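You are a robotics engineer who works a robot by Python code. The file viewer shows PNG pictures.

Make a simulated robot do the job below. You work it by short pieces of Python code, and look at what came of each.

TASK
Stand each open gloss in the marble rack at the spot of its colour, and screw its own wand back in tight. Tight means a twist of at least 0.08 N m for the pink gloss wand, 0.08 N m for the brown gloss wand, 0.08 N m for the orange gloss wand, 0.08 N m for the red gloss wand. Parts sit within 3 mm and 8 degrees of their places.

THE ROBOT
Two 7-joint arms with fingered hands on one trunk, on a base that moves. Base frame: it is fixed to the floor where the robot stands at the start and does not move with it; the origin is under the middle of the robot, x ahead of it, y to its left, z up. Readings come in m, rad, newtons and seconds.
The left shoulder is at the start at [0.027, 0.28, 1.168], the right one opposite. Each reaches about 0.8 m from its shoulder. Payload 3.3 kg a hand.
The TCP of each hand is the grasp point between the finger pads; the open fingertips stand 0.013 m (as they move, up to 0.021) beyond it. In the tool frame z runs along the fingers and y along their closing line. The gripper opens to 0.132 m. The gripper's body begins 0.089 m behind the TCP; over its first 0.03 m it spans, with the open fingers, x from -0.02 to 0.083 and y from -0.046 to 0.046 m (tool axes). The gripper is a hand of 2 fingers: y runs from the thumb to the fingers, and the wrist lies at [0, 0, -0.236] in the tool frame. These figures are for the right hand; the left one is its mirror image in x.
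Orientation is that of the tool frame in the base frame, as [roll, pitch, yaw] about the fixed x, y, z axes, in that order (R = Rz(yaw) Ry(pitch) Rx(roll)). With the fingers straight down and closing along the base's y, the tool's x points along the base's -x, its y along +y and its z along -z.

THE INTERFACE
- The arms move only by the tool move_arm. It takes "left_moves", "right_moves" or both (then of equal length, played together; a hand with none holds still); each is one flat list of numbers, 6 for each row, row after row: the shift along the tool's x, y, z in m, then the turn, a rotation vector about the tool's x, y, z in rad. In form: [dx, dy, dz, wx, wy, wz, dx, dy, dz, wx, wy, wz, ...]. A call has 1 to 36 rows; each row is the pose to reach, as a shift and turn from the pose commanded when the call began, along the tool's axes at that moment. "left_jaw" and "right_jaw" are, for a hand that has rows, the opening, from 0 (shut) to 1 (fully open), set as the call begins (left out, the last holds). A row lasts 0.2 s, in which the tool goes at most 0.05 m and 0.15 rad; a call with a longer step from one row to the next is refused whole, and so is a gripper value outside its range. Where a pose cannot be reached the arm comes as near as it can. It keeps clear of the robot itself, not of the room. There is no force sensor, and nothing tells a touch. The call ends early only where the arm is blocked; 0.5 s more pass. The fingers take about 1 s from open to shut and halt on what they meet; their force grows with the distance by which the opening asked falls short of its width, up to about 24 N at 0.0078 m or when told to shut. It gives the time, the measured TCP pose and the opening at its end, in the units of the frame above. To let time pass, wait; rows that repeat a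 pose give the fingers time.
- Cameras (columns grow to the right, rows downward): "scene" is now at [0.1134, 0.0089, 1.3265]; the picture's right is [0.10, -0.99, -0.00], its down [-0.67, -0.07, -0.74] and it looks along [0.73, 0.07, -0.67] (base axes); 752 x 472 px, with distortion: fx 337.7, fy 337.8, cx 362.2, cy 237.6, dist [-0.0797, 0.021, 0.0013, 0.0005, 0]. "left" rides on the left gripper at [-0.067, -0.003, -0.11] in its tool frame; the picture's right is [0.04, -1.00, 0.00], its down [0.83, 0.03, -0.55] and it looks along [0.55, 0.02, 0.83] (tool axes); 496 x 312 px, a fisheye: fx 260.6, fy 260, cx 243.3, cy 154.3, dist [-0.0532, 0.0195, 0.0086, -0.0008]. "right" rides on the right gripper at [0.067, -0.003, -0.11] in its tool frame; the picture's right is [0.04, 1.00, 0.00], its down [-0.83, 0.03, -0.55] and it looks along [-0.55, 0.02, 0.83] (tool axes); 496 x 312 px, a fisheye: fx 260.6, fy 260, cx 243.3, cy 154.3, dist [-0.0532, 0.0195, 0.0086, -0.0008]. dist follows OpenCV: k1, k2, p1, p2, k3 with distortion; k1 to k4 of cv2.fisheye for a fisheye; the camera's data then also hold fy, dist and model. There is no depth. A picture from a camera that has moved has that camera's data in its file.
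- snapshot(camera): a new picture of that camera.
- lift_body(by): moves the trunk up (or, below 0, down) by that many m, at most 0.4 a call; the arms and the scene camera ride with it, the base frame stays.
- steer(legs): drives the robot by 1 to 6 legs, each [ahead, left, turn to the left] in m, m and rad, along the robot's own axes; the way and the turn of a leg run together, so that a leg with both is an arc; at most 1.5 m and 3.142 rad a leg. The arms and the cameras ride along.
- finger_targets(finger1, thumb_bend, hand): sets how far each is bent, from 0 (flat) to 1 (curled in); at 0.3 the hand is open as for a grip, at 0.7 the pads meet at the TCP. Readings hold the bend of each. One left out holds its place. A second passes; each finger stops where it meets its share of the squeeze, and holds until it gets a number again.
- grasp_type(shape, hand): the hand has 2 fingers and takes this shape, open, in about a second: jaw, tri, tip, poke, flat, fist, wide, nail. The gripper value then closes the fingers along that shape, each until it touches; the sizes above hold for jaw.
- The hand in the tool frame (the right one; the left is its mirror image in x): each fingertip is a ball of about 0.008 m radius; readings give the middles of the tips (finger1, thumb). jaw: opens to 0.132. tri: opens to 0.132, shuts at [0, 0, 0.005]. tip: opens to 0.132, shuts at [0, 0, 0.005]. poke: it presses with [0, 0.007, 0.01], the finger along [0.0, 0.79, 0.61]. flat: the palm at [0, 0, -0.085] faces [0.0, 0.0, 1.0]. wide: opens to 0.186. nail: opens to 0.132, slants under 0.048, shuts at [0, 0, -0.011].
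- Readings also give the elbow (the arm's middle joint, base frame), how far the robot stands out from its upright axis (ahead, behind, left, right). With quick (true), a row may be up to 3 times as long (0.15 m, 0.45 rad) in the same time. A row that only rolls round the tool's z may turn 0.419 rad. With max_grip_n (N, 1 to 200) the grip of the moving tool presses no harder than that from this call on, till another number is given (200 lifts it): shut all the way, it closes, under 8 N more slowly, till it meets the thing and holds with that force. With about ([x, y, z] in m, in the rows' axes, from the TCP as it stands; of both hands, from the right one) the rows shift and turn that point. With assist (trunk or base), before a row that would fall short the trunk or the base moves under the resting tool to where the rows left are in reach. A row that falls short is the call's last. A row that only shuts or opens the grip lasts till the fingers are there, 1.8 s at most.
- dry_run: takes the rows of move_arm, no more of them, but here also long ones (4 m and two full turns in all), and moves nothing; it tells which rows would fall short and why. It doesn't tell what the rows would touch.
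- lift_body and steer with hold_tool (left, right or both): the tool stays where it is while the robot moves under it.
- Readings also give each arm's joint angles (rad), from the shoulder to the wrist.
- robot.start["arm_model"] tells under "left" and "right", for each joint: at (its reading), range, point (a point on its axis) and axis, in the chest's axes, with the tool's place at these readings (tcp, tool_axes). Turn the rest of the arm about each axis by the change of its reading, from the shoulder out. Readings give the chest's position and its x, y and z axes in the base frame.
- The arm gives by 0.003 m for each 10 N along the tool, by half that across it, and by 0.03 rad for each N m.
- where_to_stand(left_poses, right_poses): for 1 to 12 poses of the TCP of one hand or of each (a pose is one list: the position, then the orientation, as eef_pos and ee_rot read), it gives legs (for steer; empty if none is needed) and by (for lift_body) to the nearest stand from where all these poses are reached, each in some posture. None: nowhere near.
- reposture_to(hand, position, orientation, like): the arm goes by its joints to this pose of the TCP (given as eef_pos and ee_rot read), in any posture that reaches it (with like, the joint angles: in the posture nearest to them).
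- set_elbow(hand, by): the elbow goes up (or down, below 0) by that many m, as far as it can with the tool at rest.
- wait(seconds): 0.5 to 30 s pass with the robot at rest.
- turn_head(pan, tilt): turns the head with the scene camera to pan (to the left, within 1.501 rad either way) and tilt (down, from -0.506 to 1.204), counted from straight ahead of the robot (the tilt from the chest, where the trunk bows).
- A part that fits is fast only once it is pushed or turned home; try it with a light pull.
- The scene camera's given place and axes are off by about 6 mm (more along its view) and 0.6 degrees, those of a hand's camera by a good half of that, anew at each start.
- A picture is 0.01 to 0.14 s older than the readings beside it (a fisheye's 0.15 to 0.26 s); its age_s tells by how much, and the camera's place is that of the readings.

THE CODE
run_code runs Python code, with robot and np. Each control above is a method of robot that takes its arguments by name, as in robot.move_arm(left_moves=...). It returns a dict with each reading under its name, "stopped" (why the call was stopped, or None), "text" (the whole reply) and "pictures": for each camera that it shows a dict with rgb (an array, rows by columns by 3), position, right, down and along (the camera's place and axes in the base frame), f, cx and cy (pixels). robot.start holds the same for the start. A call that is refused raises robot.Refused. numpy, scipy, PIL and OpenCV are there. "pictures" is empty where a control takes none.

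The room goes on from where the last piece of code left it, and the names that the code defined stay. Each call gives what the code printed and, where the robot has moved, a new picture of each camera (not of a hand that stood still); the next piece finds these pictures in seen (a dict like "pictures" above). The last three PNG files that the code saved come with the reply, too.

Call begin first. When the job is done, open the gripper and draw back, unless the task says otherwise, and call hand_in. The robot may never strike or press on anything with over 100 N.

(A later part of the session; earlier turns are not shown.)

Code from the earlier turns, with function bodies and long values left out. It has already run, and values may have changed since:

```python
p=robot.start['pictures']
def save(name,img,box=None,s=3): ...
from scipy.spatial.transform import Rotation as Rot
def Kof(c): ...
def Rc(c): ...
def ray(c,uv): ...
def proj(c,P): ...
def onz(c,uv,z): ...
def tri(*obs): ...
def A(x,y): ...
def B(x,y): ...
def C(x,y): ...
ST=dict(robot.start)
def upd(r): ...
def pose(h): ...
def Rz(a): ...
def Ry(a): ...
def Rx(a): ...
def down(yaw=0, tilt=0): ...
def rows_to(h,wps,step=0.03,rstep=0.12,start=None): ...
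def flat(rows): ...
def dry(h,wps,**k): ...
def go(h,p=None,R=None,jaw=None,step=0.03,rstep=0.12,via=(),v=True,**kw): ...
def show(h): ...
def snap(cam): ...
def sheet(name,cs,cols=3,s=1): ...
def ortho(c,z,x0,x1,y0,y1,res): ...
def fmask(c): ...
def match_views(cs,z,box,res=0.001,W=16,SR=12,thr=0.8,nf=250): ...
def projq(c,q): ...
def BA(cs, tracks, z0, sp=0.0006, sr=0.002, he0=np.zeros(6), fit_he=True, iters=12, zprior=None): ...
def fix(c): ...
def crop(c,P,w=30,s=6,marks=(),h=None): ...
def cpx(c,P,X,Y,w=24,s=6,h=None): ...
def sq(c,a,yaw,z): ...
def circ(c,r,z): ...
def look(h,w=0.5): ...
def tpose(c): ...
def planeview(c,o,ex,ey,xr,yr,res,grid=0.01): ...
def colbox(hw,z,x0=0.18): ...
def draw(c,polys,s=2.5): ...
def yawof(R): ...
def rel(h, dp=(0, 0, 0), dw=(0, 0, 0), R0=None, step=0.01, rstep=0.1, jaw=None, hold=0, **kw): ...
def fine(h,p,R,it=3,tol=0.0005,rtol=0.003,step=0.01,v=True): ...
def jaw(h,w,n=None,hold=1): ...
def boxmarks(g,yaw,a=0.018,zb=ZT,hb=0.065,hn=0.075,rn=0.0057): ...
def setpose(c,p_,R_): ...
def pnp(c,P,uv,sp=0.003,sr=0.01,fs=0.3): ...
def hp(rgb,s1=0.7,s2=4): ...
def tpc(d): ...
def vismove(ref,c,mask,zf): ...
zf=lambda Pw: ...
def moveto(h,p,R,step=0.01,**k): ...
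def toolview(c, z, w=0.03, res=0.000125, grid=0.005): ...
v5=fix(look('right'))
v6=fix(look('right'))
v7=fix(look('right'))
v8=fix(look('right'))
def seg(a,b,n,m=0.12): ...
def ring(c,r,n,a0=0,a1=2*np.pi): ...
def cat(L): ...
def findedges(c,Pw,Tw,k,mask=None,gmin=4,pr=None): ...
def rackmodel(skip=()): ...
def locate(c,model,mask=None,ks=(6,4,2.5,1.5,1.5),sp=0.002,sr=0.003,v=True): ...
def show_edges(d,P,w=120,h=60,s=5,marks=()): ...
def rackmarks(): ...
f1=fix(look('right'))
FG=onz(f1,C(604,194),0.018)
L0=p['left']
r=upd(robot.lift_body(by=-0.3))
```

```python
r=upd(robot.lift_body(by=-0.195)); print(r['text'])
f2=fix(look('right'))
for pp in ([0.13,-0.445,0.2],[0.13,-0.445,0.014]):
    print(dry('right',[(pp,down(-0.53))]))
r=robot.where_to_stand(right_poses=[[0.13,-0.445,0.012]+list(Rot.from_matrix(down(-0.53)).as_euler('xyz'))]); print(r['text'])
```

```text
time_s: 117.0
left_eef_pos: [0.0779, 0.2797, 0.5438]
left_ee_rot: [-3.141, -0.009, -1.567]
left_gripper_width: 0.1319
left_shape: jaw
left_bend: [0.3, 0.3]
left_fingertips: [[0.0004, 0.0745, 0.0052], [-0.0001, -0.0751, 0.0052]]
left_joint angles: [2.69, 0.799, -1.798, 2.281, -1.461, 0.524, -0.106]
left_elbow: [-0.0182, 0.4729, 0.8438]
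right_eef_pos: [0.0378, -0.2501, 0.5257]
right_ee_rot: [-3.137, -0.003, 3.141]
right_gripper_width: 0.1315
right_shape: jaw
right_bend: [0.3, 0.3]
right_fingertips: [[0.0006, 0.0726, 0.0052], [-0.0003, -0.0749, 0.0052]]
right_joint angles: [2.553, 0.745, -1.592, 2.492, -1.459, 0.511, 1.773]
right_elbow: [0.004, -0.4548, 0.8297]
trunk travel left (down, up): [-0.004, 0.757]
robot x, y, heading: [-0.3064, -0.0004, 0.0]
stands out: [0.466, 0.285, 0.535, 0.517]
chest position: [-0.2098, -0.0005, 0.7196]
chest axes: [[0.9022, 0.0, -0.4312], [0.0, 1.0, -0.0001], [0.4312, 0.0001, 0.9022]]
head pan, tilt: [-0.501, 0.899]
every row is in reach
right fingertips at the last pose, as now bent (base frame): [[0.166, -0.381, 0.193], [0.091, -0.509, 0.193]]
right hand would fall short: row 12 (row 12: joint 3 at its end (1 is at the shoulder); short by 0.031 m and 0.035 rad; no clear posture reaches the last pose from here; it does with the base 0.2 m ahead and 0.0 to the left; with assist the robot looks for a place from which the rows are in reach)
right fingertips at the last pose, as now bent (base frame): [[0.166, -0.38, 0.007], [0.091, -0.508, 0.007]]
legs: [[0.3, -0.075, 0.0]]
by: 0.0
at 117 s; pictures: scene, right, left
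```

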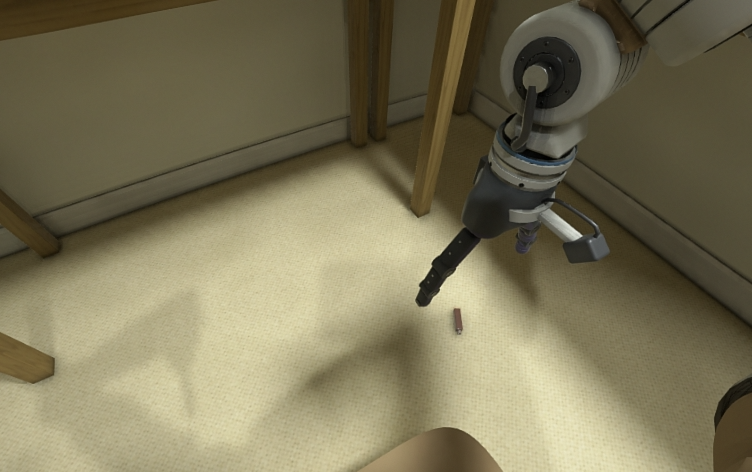

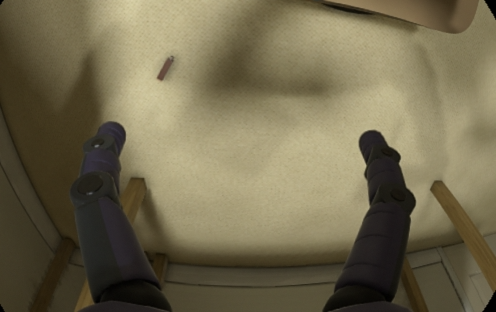

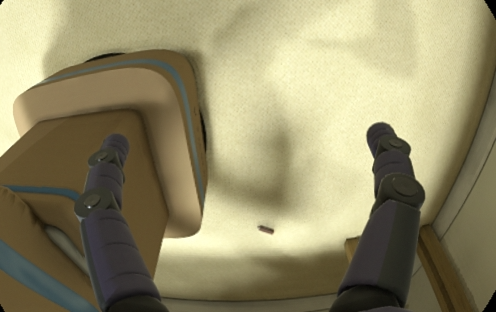

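```python
r=upd(robot.steer(legs=[[0.19,-0.03,0]])); print(ST['robot x, y, heading'],ST['stands out'])
for t in (0,0.3,0.5,0.6):
    print(t,dry('right',[([0.13,-0.445,0.2],down(-0.53,t)),([0.13,-0.445,0.012],down(-0.53,t))]))
```

```text
[-0.1135, -0.0299, -0.0] [0.466, 0.307, 0.535, 0.517]
0 right hand would fall short: row 1, 2, 3, 4, 5, 6, 7, 8, 9, 10, 11 (row 1: joint 4 at its end (1 is at the shoulder); short by 0.029 m and 0.035 rad; another posture of the arm reaches the last pose; with assist the robot looks for a place from which the rows are in reach)
right fingertips at the last pose, as now bent (base frame): [[0.167, -0.381, 0.007], [0.092, -0.509, 0.007]]
0.3 right hand would fall short: row 1, 2, 3, 4, 5, 6, 7, 8, 9, 10, 11, 12 (row 1: joint 4 at its end (1 is at the shoulder); short by 0.033 m and 0.052 rad; another posture of the arm reaches the last pose; with assist the robot looks for a place from which the rows are in reach)
right fingertips at the last pose, as now bent (base frame): [[0.169, -0.382, 0.007], [0.094, -0.509, 0.007]]
0.5 right hand would fall short: row 1, 2, 3, 4, 5, 6, 7, 8, 9, 10, 11, 12 (row 1: joint 1, 4 at its end (1 is at the shoulder); short by 0.032 m and 0.07 rad; another posture of the arm reaches the last pose; with assist the robot looks for a place from which the rows are in reach)
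right fingertips at the last pose, as now bent (base frame): [[0.169, -0.382, 0.008], [0.094, -0.51, 0.007]]
0.6 right hand would fall short: row 1, 2, 3, 4, 5, 6, 7, 8, 9, 10, 11, 12 (row 1: joint 1, 4 at its end (1 is at the shoulder); short by 0.035 m and 0.07 rad; another posture of the arm reaches the last pose; with assist the robot looks for a place from which the rows are in reach)
right fingertips at the last pose, as now bent (base frame): [[0.17, -0.382, 0.008], [0.095, -0.51, 0.008]]
at 119 s; pictures: scene, right, left
```

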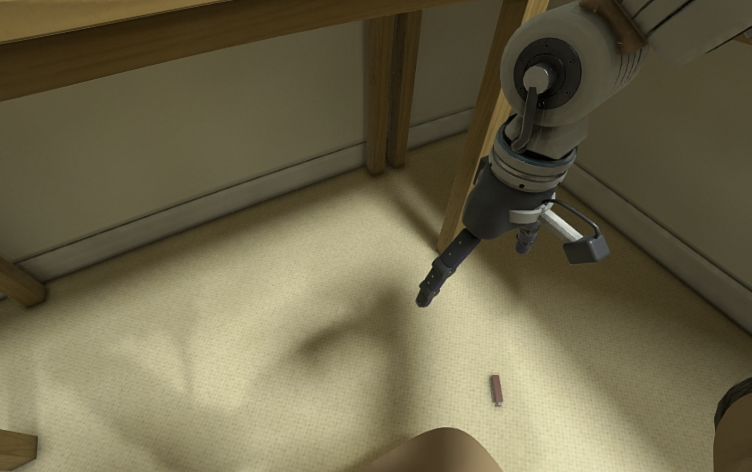

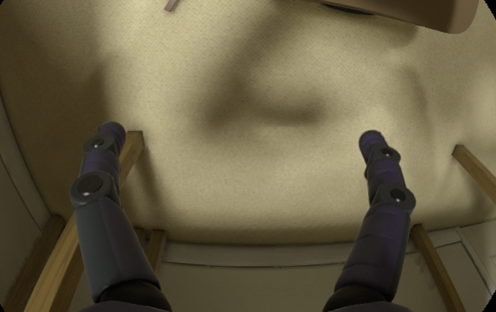

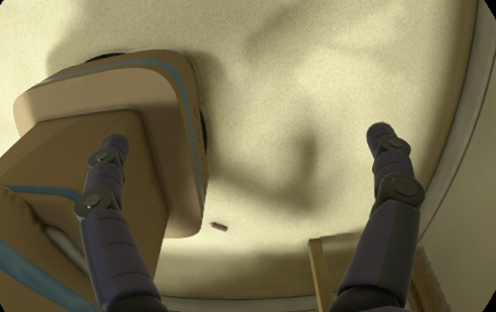

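```python
for t in (0,0.3,0.45,0.6):
    print(t,dry('right',[([0.28,-0.33,0.35],down(-0.2,0)),([0.13,-0.445,0.15],down(-0.53,t)),([0.13,-0.445,0.012],down(-0.53,t))]))
```

```text
0 every row is in reach
right fingertips at the last pose, as now bent (base frame): [[0.167, -0.381, 0.007], [0.092, -0.509, 0.007]]
0.3 every row is in reach
right fingertips at the last pose, as now bent (base frame): [[0.169, -0.382, 0.007], [0.094, -0.509, 0.007]]
0.45 every row is in reach
right fingertips at the last pose, as now bent (base frame): [[0.169, -0.382, 0.008], [0.094, -0.51, 0.007]]
0.6 every row is in reach
right fingertips at the last pose, as now bent (base frame): [[0.17, -0.382, 0.008], [0.095, -0.51, 0.008]]
at 119 s; pictures: scene
```

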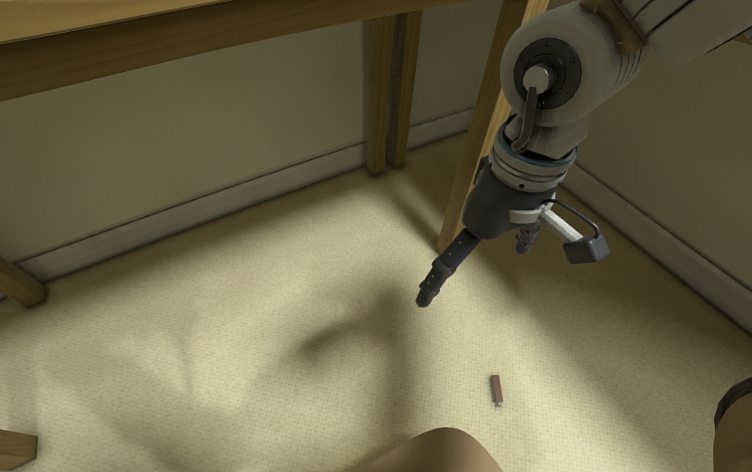

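```python
go('right',[0.28,-0.33,0.35],down(-0.2,0),jaw=0.05/0.132)
go('right',[0.16,-0.44,0.16],down(-0.53,0)); f3=fix(look('right'))
go('right',[0.13,-0.445,0.09],down(-0.53,0)); f4=fix(look('right'))
go('right',[0.13,-0.445,0.08],down(-0.53,0.5)); f5=fix(look('right'))
sheet('a.png',[ortho(c,0.019,0.07,0.19,-0.505,-0.385,0.00025)[0][:480,:480] for c in (f3,f4,f5)],3)
```

```text
right p [ 0.28   -0.3292  0.3522] z [-0.0033 -0.001  -1.    ] yaw -0.204 w 0.0494 q [2.239, 0.782, -2.133, 2.147, -1.147, -0.082, 1.506] t 121.8
right p [ 0.1609 -0.4396  0.1596] z [ 0.003   0.0013 -1.    ] yaw -0.522 w 0.0494 q [1.491, 1.127, -2.162, 1.847, -0.541, -0.459, 1.054] t 124.1
right p [ 0.1281 -0.4436  0.0873] z [-0.0009  0.0024 -1.    ] yaw -0.531 w 0.0494 q [1.211, 1.007, -2.114, 1.595, -0.307, -0.419, 0.951] t 125.5
right p [ 0.1305 -0.4456  0.0815] z [ 0.4126 -0.2425 -0.8781] yaw -0.532 w 0.0494 q [0.827, 0.864, -2.171, 1.557, 0.686, -0.937, 0.428] t 127.5
at 128 s; pictures: scene, right, a.png
```

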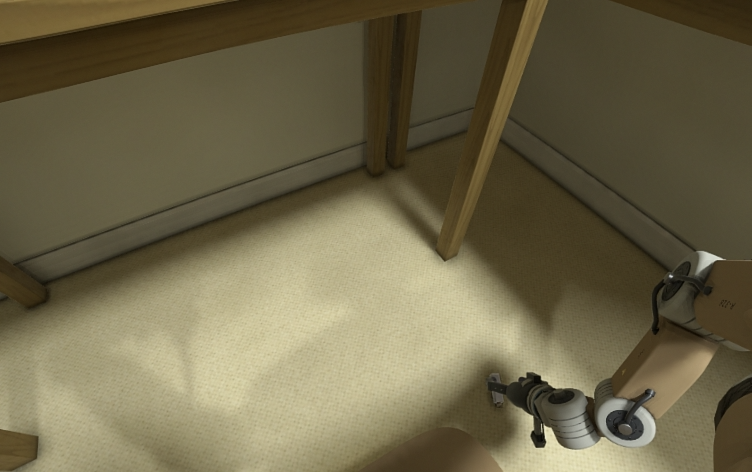

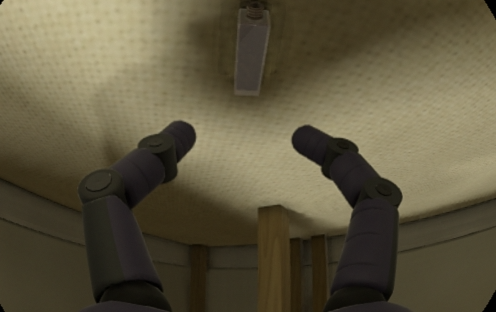

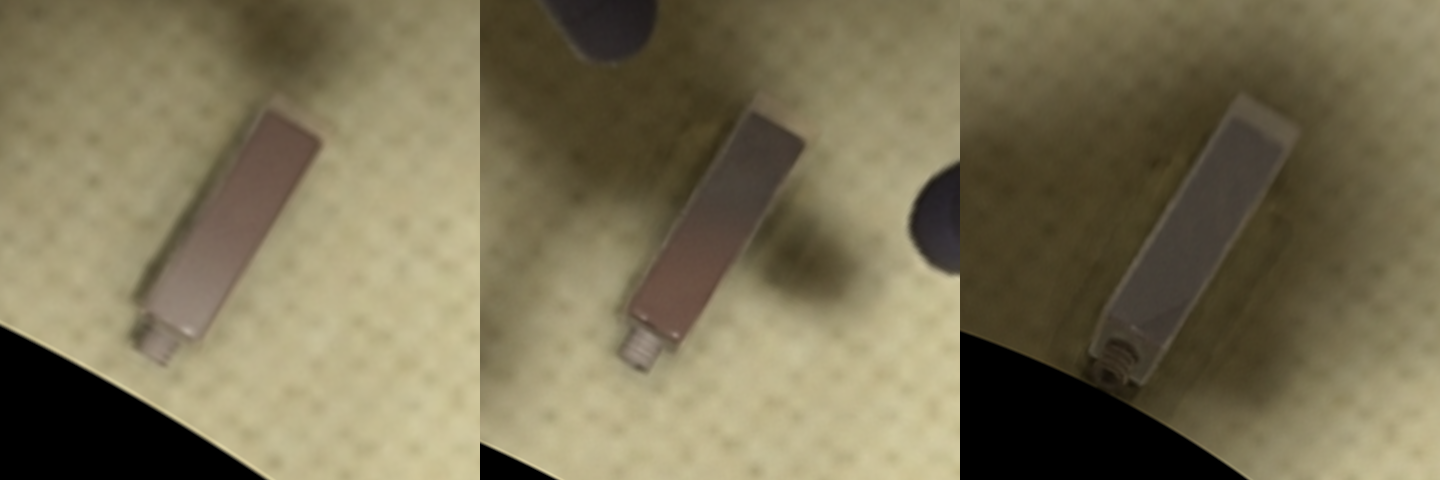

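```python
yf=-0.551; ax=Rz(yf)@np.array([1,0,0.]); lat=Rz(yf)@np.array([0,1,0.]); cen=np.array([0.1352,-0.446,0.0095])
Rg=down(yf,0.5); ball=cen-ax*0.011+[0,0,0.0015]
tg=ball-Rg[:,2]*0.0045-Rg[:,1]*0.0015
jaw('right',0.036)
moveto('right',tg+[0,0,0.025],Rg); f6=fix(look('right'))
moveto('right',tg+[0,0,0.003],Rg,step=0.006); f7=fix(look('right')); pt,Rt=tpc(f7); print(pt-tg)
sheet('a.png',[planeview(c,np.array([*ball[:2],0.019]),lat,ax,(-0.035,0.035),(-0.04,0.05),0.000125,0.005) for c in (f6,f7)],2)
```

```text
width 0.0367 [[-0.0002, 0.0257, 0.0042], [0.0, -0.027, 0.0054]]
[ 0.0003 -0.0006  0.0023]
at 134 s; pictures: scene, right, a.png
```

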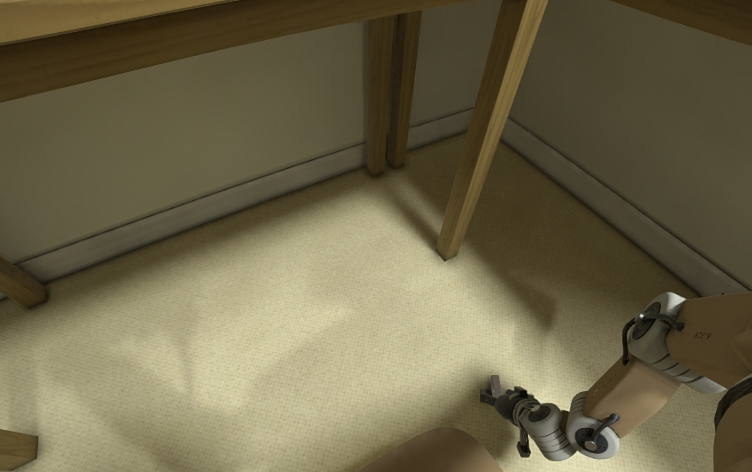

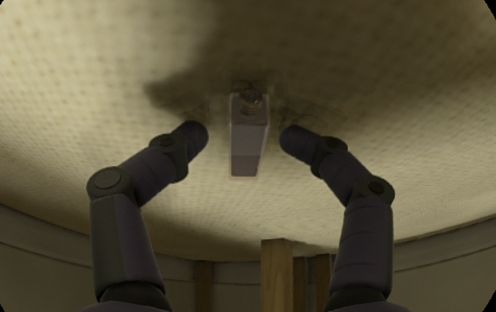

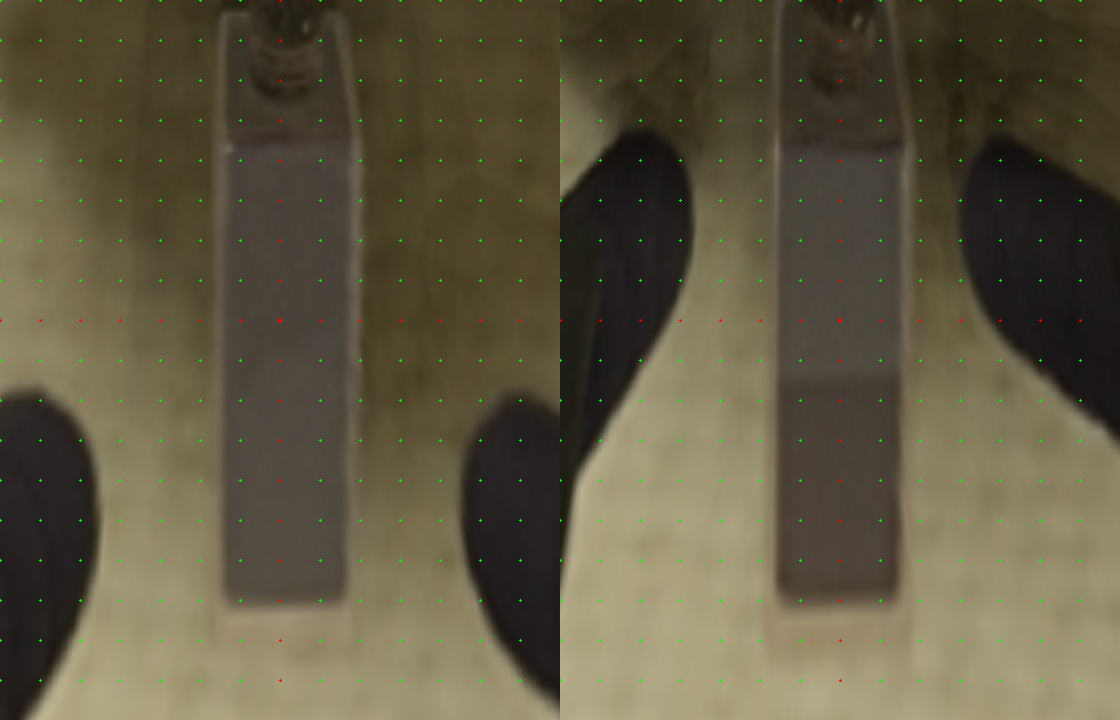

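```python
rel('right',[0,0,-0.002])
jaw('right',0,6); E=[fix(look('right'))]
def gw(tag=''): print(tag,ST['time_s'],ST['right_gripper_width'],ST['right_fingertips'],ST['right_bend'])
gw('closed')
rel('right',[0,0,0.01],step=0.005); gw('lift'); E.append(fix(look('right')))
for i in range(3): upd(robot.wait(seconds=2)); gw('wait')
E.append(fix(look('right')))
sheet('a.png',[crop(c,np.array([245,140]),80,3,h=70) for c in E],3)
```

```text
width 0.0183 [[0.0002, 0.0171, 0.0041], [-0.0005, -0.0148, 0.0042]]
closed 136.0 0.0179 [[0.0002, 0.0171, 0.0041], [-0.0005, -0.0148, 0.0042]] [0.65, 0.65]
lift 136.9 0.0179 [[0.0002, 0.0171, 0.0041], [-0.0005, -0.0148, 0.0042]] [0.65, 0.65]
wait 139.4 0.0179 [[0.0002, 0.0171, 0.0041], [-0.0005, -0.0148, 0.0042]] [0.65, 0.65]
wait 141.4 0.0179 [[0.0002, 0.0171, 0.0041], [-0.0005, -0.0148, 0.0042]] [0.65, 0.65]
wait 143.4 0.0179 [[0.0002, 0.0171, 0.0041], [-0.0005, -0.0148, 0.0042]] [0.65, 0.65]
at 144 s; pictures: scene, right, a.png
```

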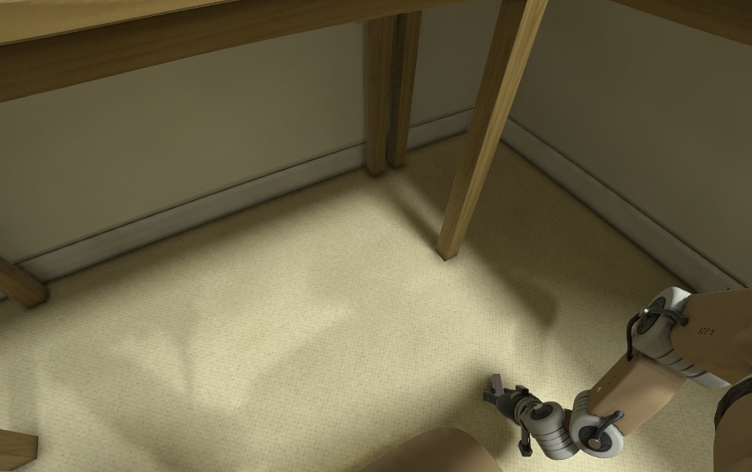

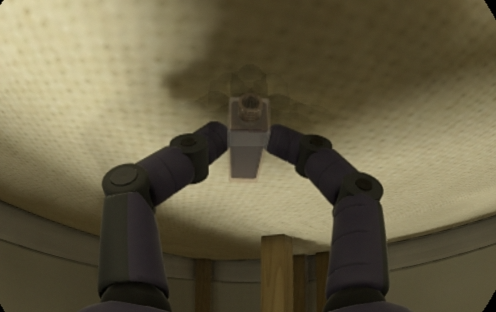

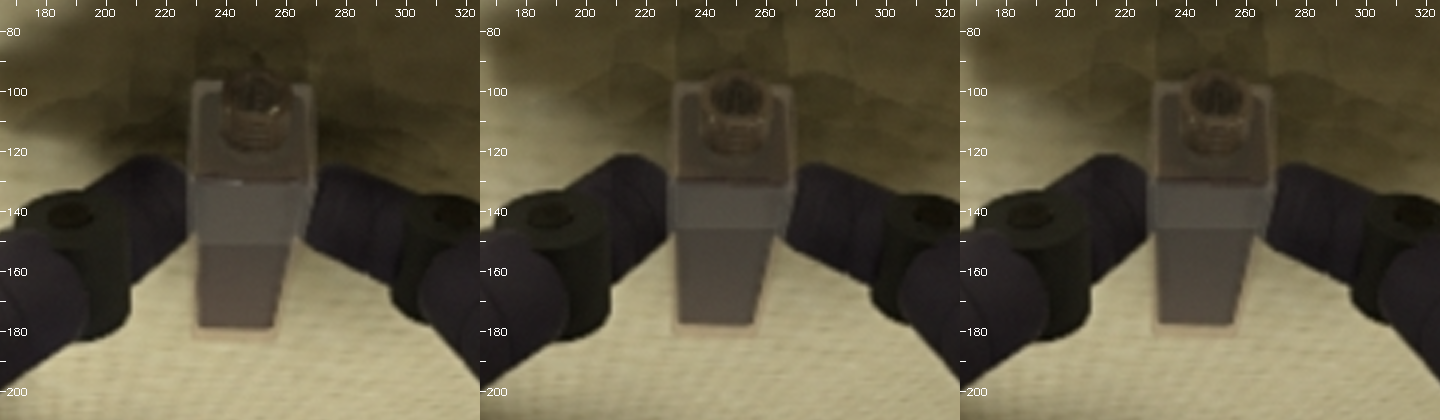

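```python
E=[]
for k in range(2):
    rel('right',lat*0.06,step=0.02); gw('m6'); rel('right',-lat*0.06,step=0.02); gw('m6')
    E.append(fix(look('right')))
rel('right',-ax*0.05,step=0.02); gw('m6'); rel('right',ax*0.05,step=0.02); gw('m6'); E.append(fix(look('right')))
rel('right',[0,0,-0.004])
jaw('right',0,12); gw('12'); E.append(fix(look('right')))
for i in range(3): upd(robot.wait(seconds=1.5)); gw('wait')
E.append(fix(look('right')))
for k in range(2):
    rel('right',lat*0.06,step=0.02); gw('m12'); rel('right',-lat*0.06,step=0.02); gw('m12')
E.append(fix(look('right')))
sheet('a.png',[crop(c,np.array([245,140]),80,3,h=70) for c in E],3)
```

```text
m6 145.3 0.0179 [[0.0002, 0.0171, 0.0041], [-0.0005, -0.0148, 0.0042]] [0.65, 0.65]
m6 146.4 0.0178 [[0.0002, 0.0171, 0.0041], [-0.0005, -0.0148, 0.0042]] [0.65, 0.65]
m6 147.9 0.0178 [[0.0002, 0.0171, 0.0041], [-0.0005, -0.0148, 0.0042]] [0.65, 0.65]
m6 148.8 0.0178 [[0.0002, 0.0171, 0.0041], [-0.0005, -0.0148, 0.0042]] [0.65, 0.65]
m6 150.4 0.0178 [[0.0002, 0.0171, 0.0041], [-0.0005, -0.0148, 0.0042]] [0.65, 0.65]
m6 151.3 0.0178 [[0.0002, 0.0171, 0.0041], [-0.0005, -0.0148, 0.0042]] [0.65, 0.65]
width 0.0171 [[-0.0001, 0.0162, 0.0041], [0.0001, -0.0138, 0.0045]]
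12 153.0 0.0171 [[-0.0001, 0.0162, 0.0041], [0.0001, -0.0138, 0.0045]] [0.66, 0.66]
wait 155.0 0.0171 [[-0.0001, 0.0162, 0.0041], [0.0001, -0.0138, 0.0045]] [0.66, 0.66]
wait 156.5 0.0171 [[-0.0001, 0.0162, 0.0041], [0.0001, -0.0138, 0.0045]] [0.66, 0.66]
wait 158.0 0.0171 [[-0.0001, 0.0162, 0.0041], [0.0001, -0.0138, 0.0045]] [0.66, 0.66]
m12 159.5 0.0171 [[-0.0001, 0.0162, 0.0041], [0.0001, -0.0138, 0.0045]] [0.66, 0.66]
m12 160.8 0.017 [[-0.0001, 0.0162, 0.0041], [0.0001, -0.0138, 0.0045]] [0.66, 0.66]
m12 161.9 0.017 [[-0.0001, 0.0162, 0.0041], [0.0001, -0.0138, 0.0045]] [0.66, 0.66]
m12 162.8 0.017 [[-0.0001, 0.0162, 0.0041], [0.0001, -0.0138, 0.0045]] [0.66, 0.66]
at 163 s; pictures: scene, right, a.png
```

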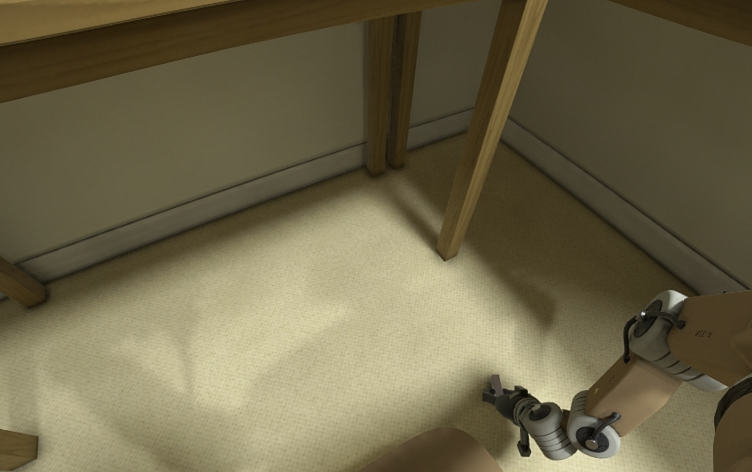

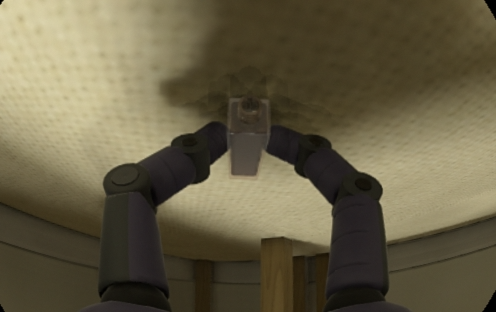

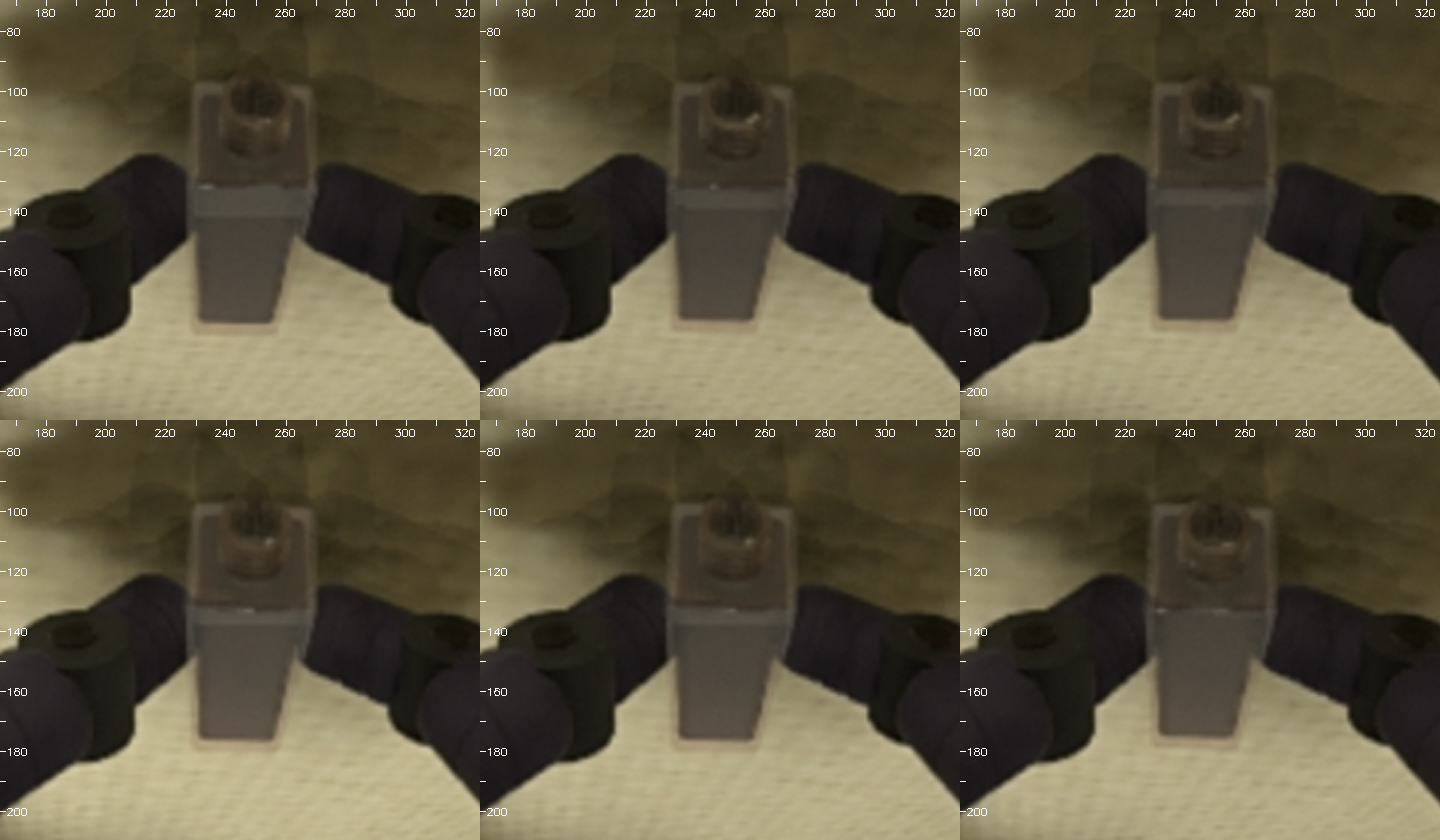

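```python
E=[]
for k in range(2):
    rel('right',[0,0,0.04],step=0.02); gw('up'); E.append(fix(look('right'))); rel('right',[0,0,-0.04],step=0.02); gw('dn')
rel('right',[0,0,0.02],[0,0,0.6],step=0.02); gw('turn'); E.append(fix(look('right')))
rel('right',[0,0,0.0],[0,0,-0.6],step=0.02); gw('turn'); E.append(fix(look('right')))
sheet('a.png',[crop(c,np.array([245,140]),80,3,h=70) for c in E],2)
show('right')
```

```text
up 164.3 0.017 [[-0.0001, 0.0162, 0.0041], [0.0001, -0.0138, 0.0045]] [0.66, 0.66]
dn 165.7 0.017 [[-0.0001, 0.0162, 0.0041], [0.0001, -0.0138, 0.0045]] [0.66, 0.66]
up 166.5 0.017 [[-0.0001, 0.0162, 0.0041], [0.0001, -0.0138, 0.0045]] [0.66, 0.66]
dn 167.8 0.0154 [[0.0004, 0.0174, 0.0056], [-0.0002, -0.0131, 0.004]] [0.65, 0.66]
turn 169.4 0.0158 [[0.0004, 0.0174, 0.0056], [-0.0002, -0.0131, 0.004]] [0.65, 0.66]
turn 171.6 0.0158 [[0.0004, 0.0174, 0.0056], [-0.0002, -0.0131, 0.004]] [0.65, 0.66]
right p [ 0.1245 -0.4386  0.0401] z [ 0.4075 -0.2475 -0.879 ] yaw -0.555 w 0.0158 q [0.606, 0.768, -1.871, 1.325, 0.6, -0.817, 0.393] t 172.1
at 172 s; pictures: scene, right, a.png
```

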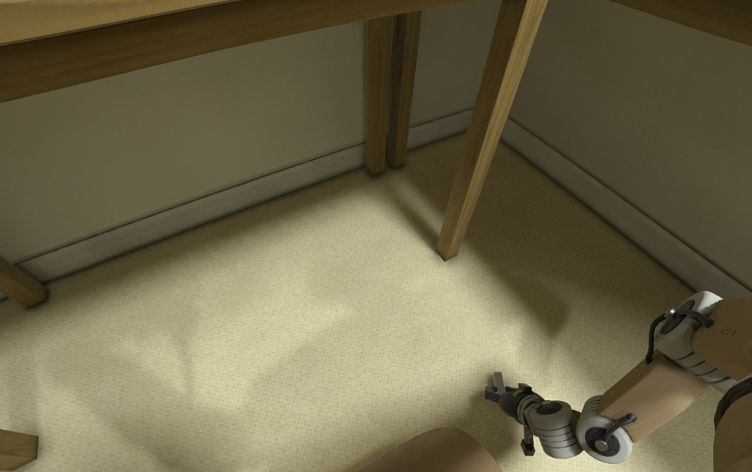

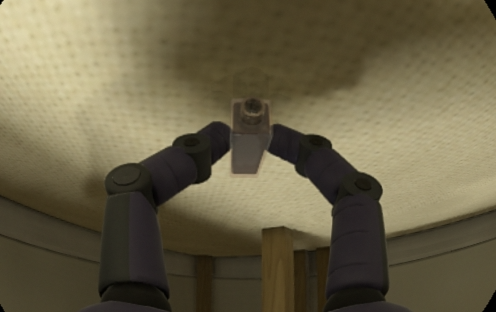

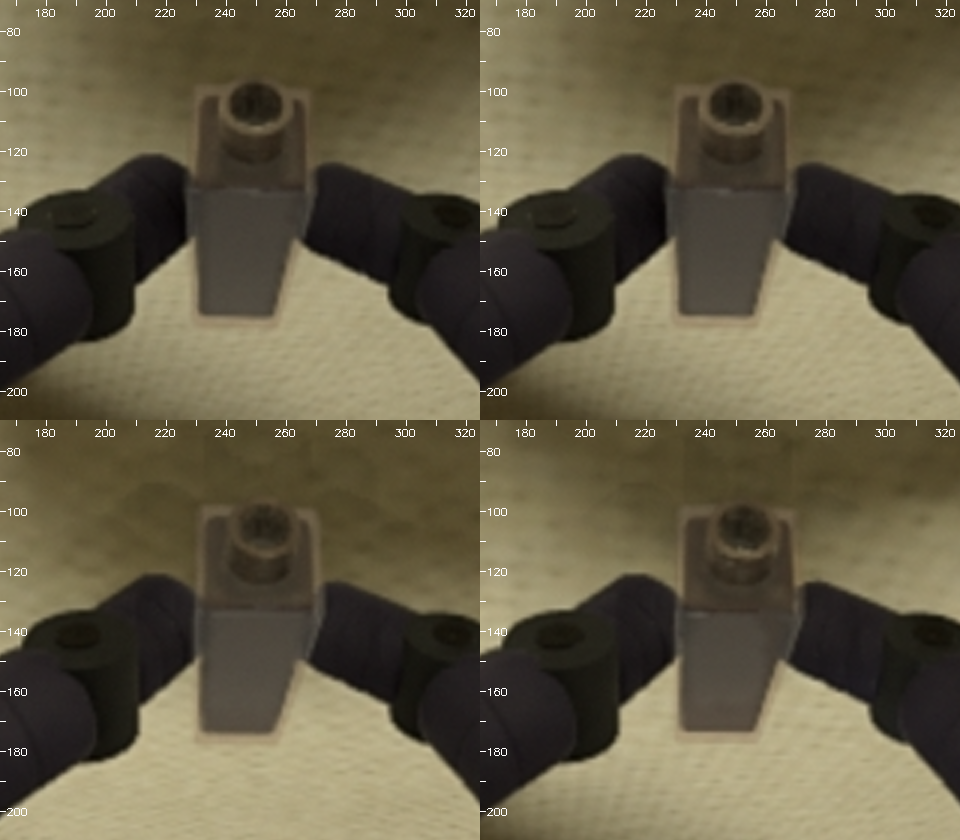

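```python
moveto('right',tg+[0,0,0.008],Rg,step=0.006)
moveto('right',tg+[0,0,0.001],Rg,step=0.003)
jaw('right',0.034); f8=fix(look('right')); pt,Rt=tpc(f8); print(pt-tg)
save('a.png',planeview(f8,np.array([*ball[:2],0.019]),lat,ax,(-0.035,0.035),(-0.04,0.05),0.000125,0.005),None,1)
```

```text
width 0.0351 [[0.0, 0.0252, 0.0049], [-0.0001, -0.026, 0.0038]]
[ 0.0003 -0.0001  0.0005]
at 177 s; pictures: scene, right, a.png
```

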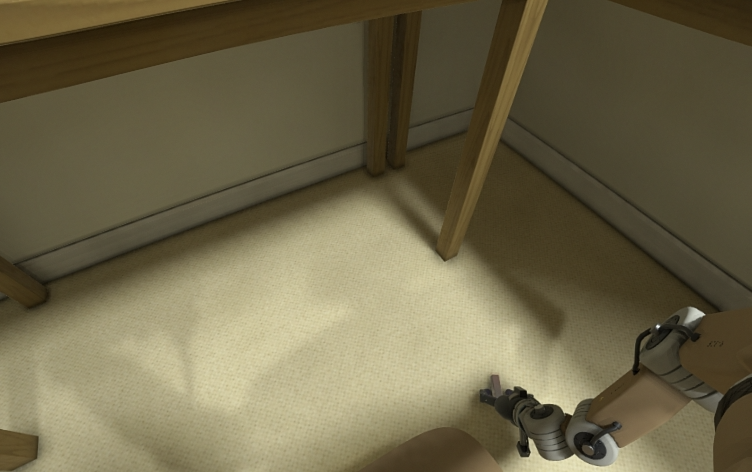

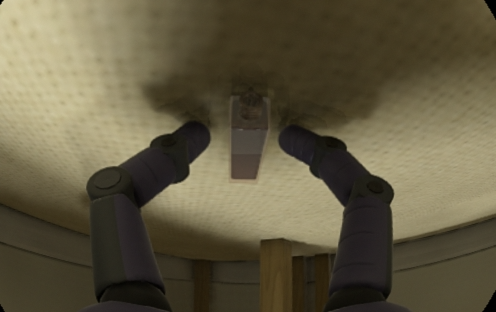

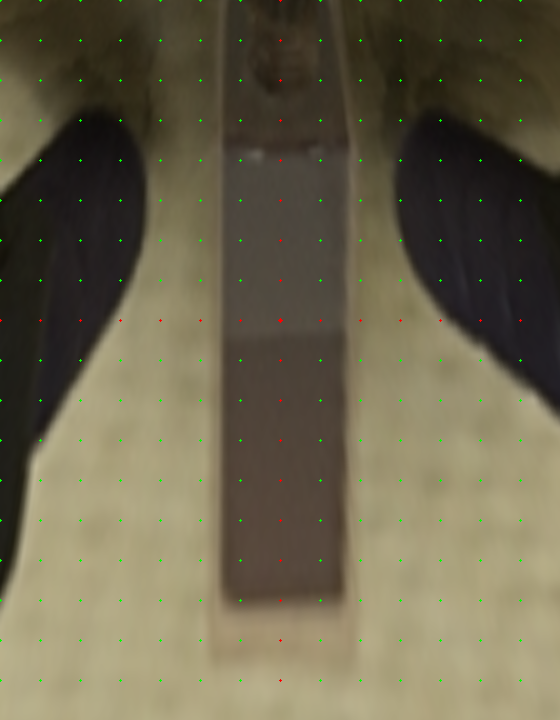

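```python
rel('right',lat*0.001)
jaw('right',0,6); E=[fix(look('right'))]; gw('closed')
rel('right',[0,0,0.012],step=0.006); gw('lift'); E.append(fix(look('right')))
for k in range(3):
    rel('right',[0,0,0.04],step=0.02); gw('up'); rel('right',[0,0,-0.04],step=0.02); gw('dn')
E.append(fix(look('right')))
rel('right',[0,0,0.02],[0,0,0.6],step=0.02); gw('turn')
rel('right',[0,0,0.0],[0,0,-0.6],step=0.02); gw('turn'); E.append(fix(look('right')))
sheet('a.png',[crop(c,np.array([245,140]),80,3,h=70) for c in E],2)
```

```text
width 0.0139 [[-0.0001, 0.0149, 0.005], [0.0, -0.0162, 0.0055]]
closed 179.2 0.014 [[-0.0001, 0.0149, 0.005], [0.0, -0.0162, 0.0055]] [0.66, 0.65]
lift 180.0 0.0139 [[0.0, 0.0151, 0.0058], [0.0, -0.0162, 0.0055]] [0.66, 0.65]
up 181.4 0.0139 [[0.0, 0.0151, 0.0058], [0.0, -0.0162, 0.0055]] [0.66, 0.65]
dn 182.3 0.0139 [[0.0, 0.0151, 0.0058], [0.0, -0.0162, 0.0055]] [0.66, 0.65]
up 183.1 0.0139 [[0.0, 0.0151, 0.0058], [0.0, -0.0162, 0.0055]] [0.66, 0.65]
dn 183.9 0.0142 [[0.0, 0.0151, 0.0058], [0.0, -0.0162, 0.0055]] [0.66, 0.65]
up 184.6 0.0142 [[0.0, 0.0151, 0.0058], [0.0, -0.0162, 0.0055]] [0.66, 0.65]
dn 185.4 0.0142 [[0.0, 0.0151, 0.0058], [0.0, -0.0162, 0.0055]] [0.66, 0.65]
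turn 187.4 0.0142 [[0.0, 0.0151, 0.0058], [0.0, -0.0162, 0.0055]] [0.66, 0.65]
turn 189.0 0.0142 [[0.0, 0.0151, 0.0058], [0.0, -0.0162, 0.0055]] [0.66, 0.65]
at 190 s; pictures: scene, right, a.png
```

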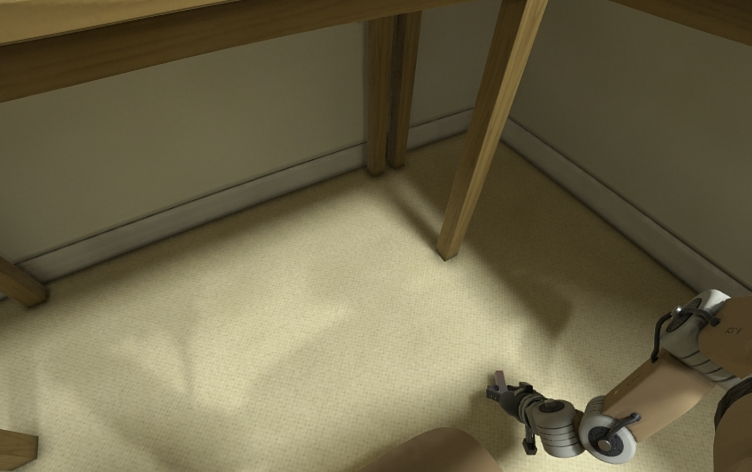

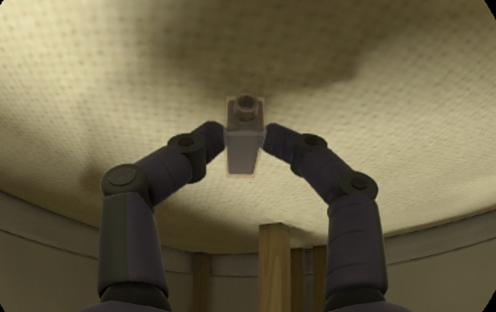

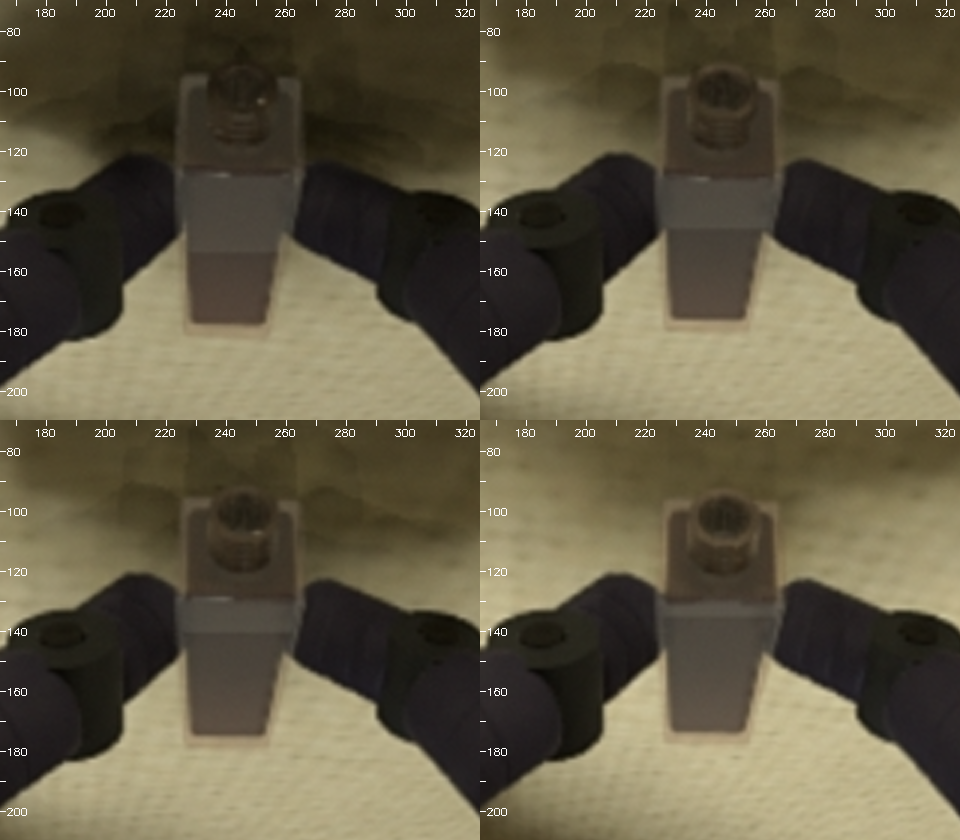

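```python
def carry(h,p,R,step=0.012,rstep=0.06,chunk=8,dw=0.002,v=True):
    # slow carry in chunks; stops when the opening drifts
    w0=ST[h+'_gripper_width']; p0,R0=pose(h); p=p0 if p is None else np.array(p,float); R=R0 if R is None else R
    w=Rot.from_matrix(R0.T@R).as_rotvec(); n=max(1,int(np.ceil(max(np.linalg.norm(p-p0)/step,np.linalg.norm(w)/rstep))))
    P=[(p0+(p-p0)*i/n,R0@Rot.from_rotvec(w*i/n).as_matrix()) for i in range(n+1)]; i=0
    while i<n:
        j=min(n,i+chunk); pa,Ra=P[i]
        rows=[list(Ra.T@(pb-pa))+list(Rot.from_matrix(Ra.T@Rb).as_rotvec()) for pb,Rb in P[i+1:j+1]]
        r=upd(robot.move_arm(**{h+'_moves':flat(rows)})); i=j
        if r['stopped'] or np.linalg.norm(pose(h)[0]-P[j][0])>0.008: show(h); raise RuntimeError('short: '+r['text'][:300])
        if abs(ST[h+'_gripper_width']-w0)>dw: show(h); raise RuntimeError('opening drifted')
    if v: show(h)
carry('right',[0.16,-0.44,0.12],down(-0.55,0.2)); gw(); E=[fix(look('right'))]
carry('right',[0.26,-0.38,0.25],down(0,0)); gw(); E.append(fix(look('right')))
r=upd(robot.steer(legs=[[-0.12,0.03,0]])); gw(); E.append(fix(look('right')))
sheet('a.png',[crop(c,np.array([245,140]),80,3,h=70) for c in E],3)
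```

```text
right p [ 0.1607 -0.4413  0.1197] z [ 0.1717 -0.1038 -0.9797] yaw -0.551 w 0.0142 q [0.826, 1.117, -1.557, 1.782, -0.297, -0.752, 0.719] t 191.4
 191.4 0.0142 [[0.0, 0.0151, 0.0058], [0.0, -0.0162, 0.0055]] [0.66, 0.65]
right p [ 0.2582 -0.3815  0.2495] z [-0.004  -0.0046 -1.    ] yaw -0.004 w 0.0141 q [1.414, 0.99, -1.433, 1.895, -1.312, -0.421, 0.831] t 195.9
 195.9 0.0141 [[0.0, 0.0151, 0.0058], [0.0, -0.0162, 0.0055]] [0.66, 0.65]
 197.9 0.0141 [[0.0, 0.0151, 0.0058], [0.0, -0.0162, 0.0055]] [0.66, 0.65]
at 198 s; pictures: scene, right, left, a.png
```

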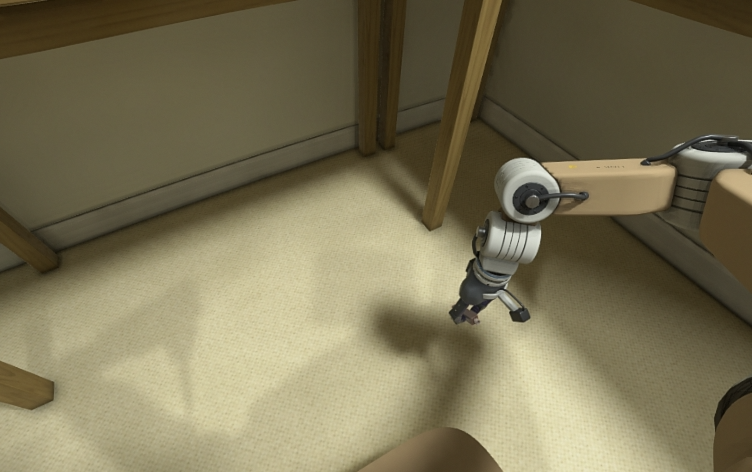

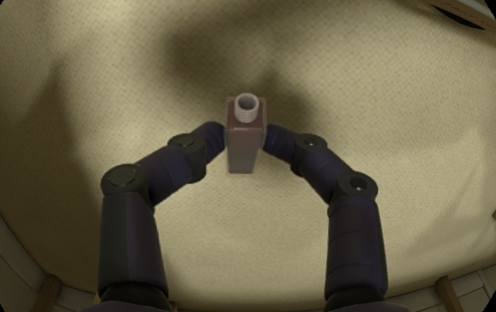

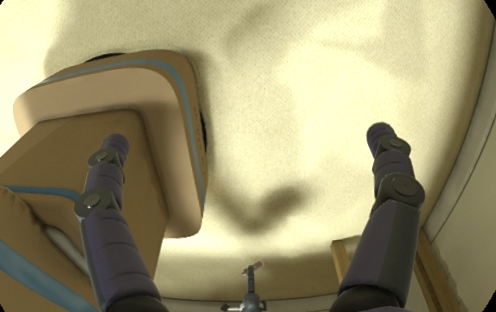

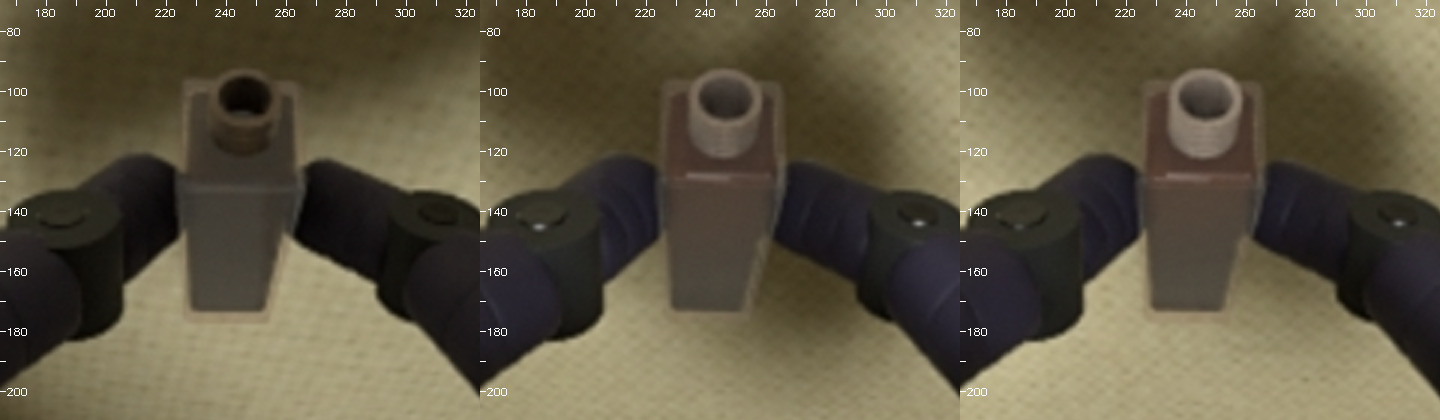

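```python
carry('right',[0.16,-0.3,0.32],down(1.5,0),rstep=0.08); gw()
carry('right',[0.18,-0.25,0.38],down(3.1,0),rstep=0.08); gw(); E=[fix(look('right'))]
print(dry('right',[([0.26,-0.22,0.50],down(3.14,-0.5))]))
sheet('a.png',[crop(c,np.array([245,140]),80,3,h=70) for c in E],3)
```

```text
right p [ 0.1613 -0.3009  0.3202] z [-0.0048 -0.0027 -1.    ] yaw 1.500 w 0.0141 q [1.962, 0.829, -1.894, 2.063, -1.267, -0.197, -0.291] t 204.1
 204.1 0.0141 [[-0.0004, 0.0151, 0.0044], [0.0, -0.0162, 0.0055]] [0.66, 0.65]
right p [ 0.178  -0.2503  0.3809] z [ 0.0041  0.0014 -1.    ] yaw 3.100 w 0.0137 q [2.192, 0.644, -1.944, 2.096, -1.269, -0.01, -1.674] t 209.7
 209.7 0.0137 [[-0.0001, 0.0142, 0.0049], [0.0, -0.0162, 0.0055]] [0.66, 0.65]
every row is in reach
right fingertips at the last pose, as now bent (base frame): [[0.261, -0.235, 0.496], [0.261, -0.205, 0.496]]
at 210 s; pictures: scene, right, a.png
```

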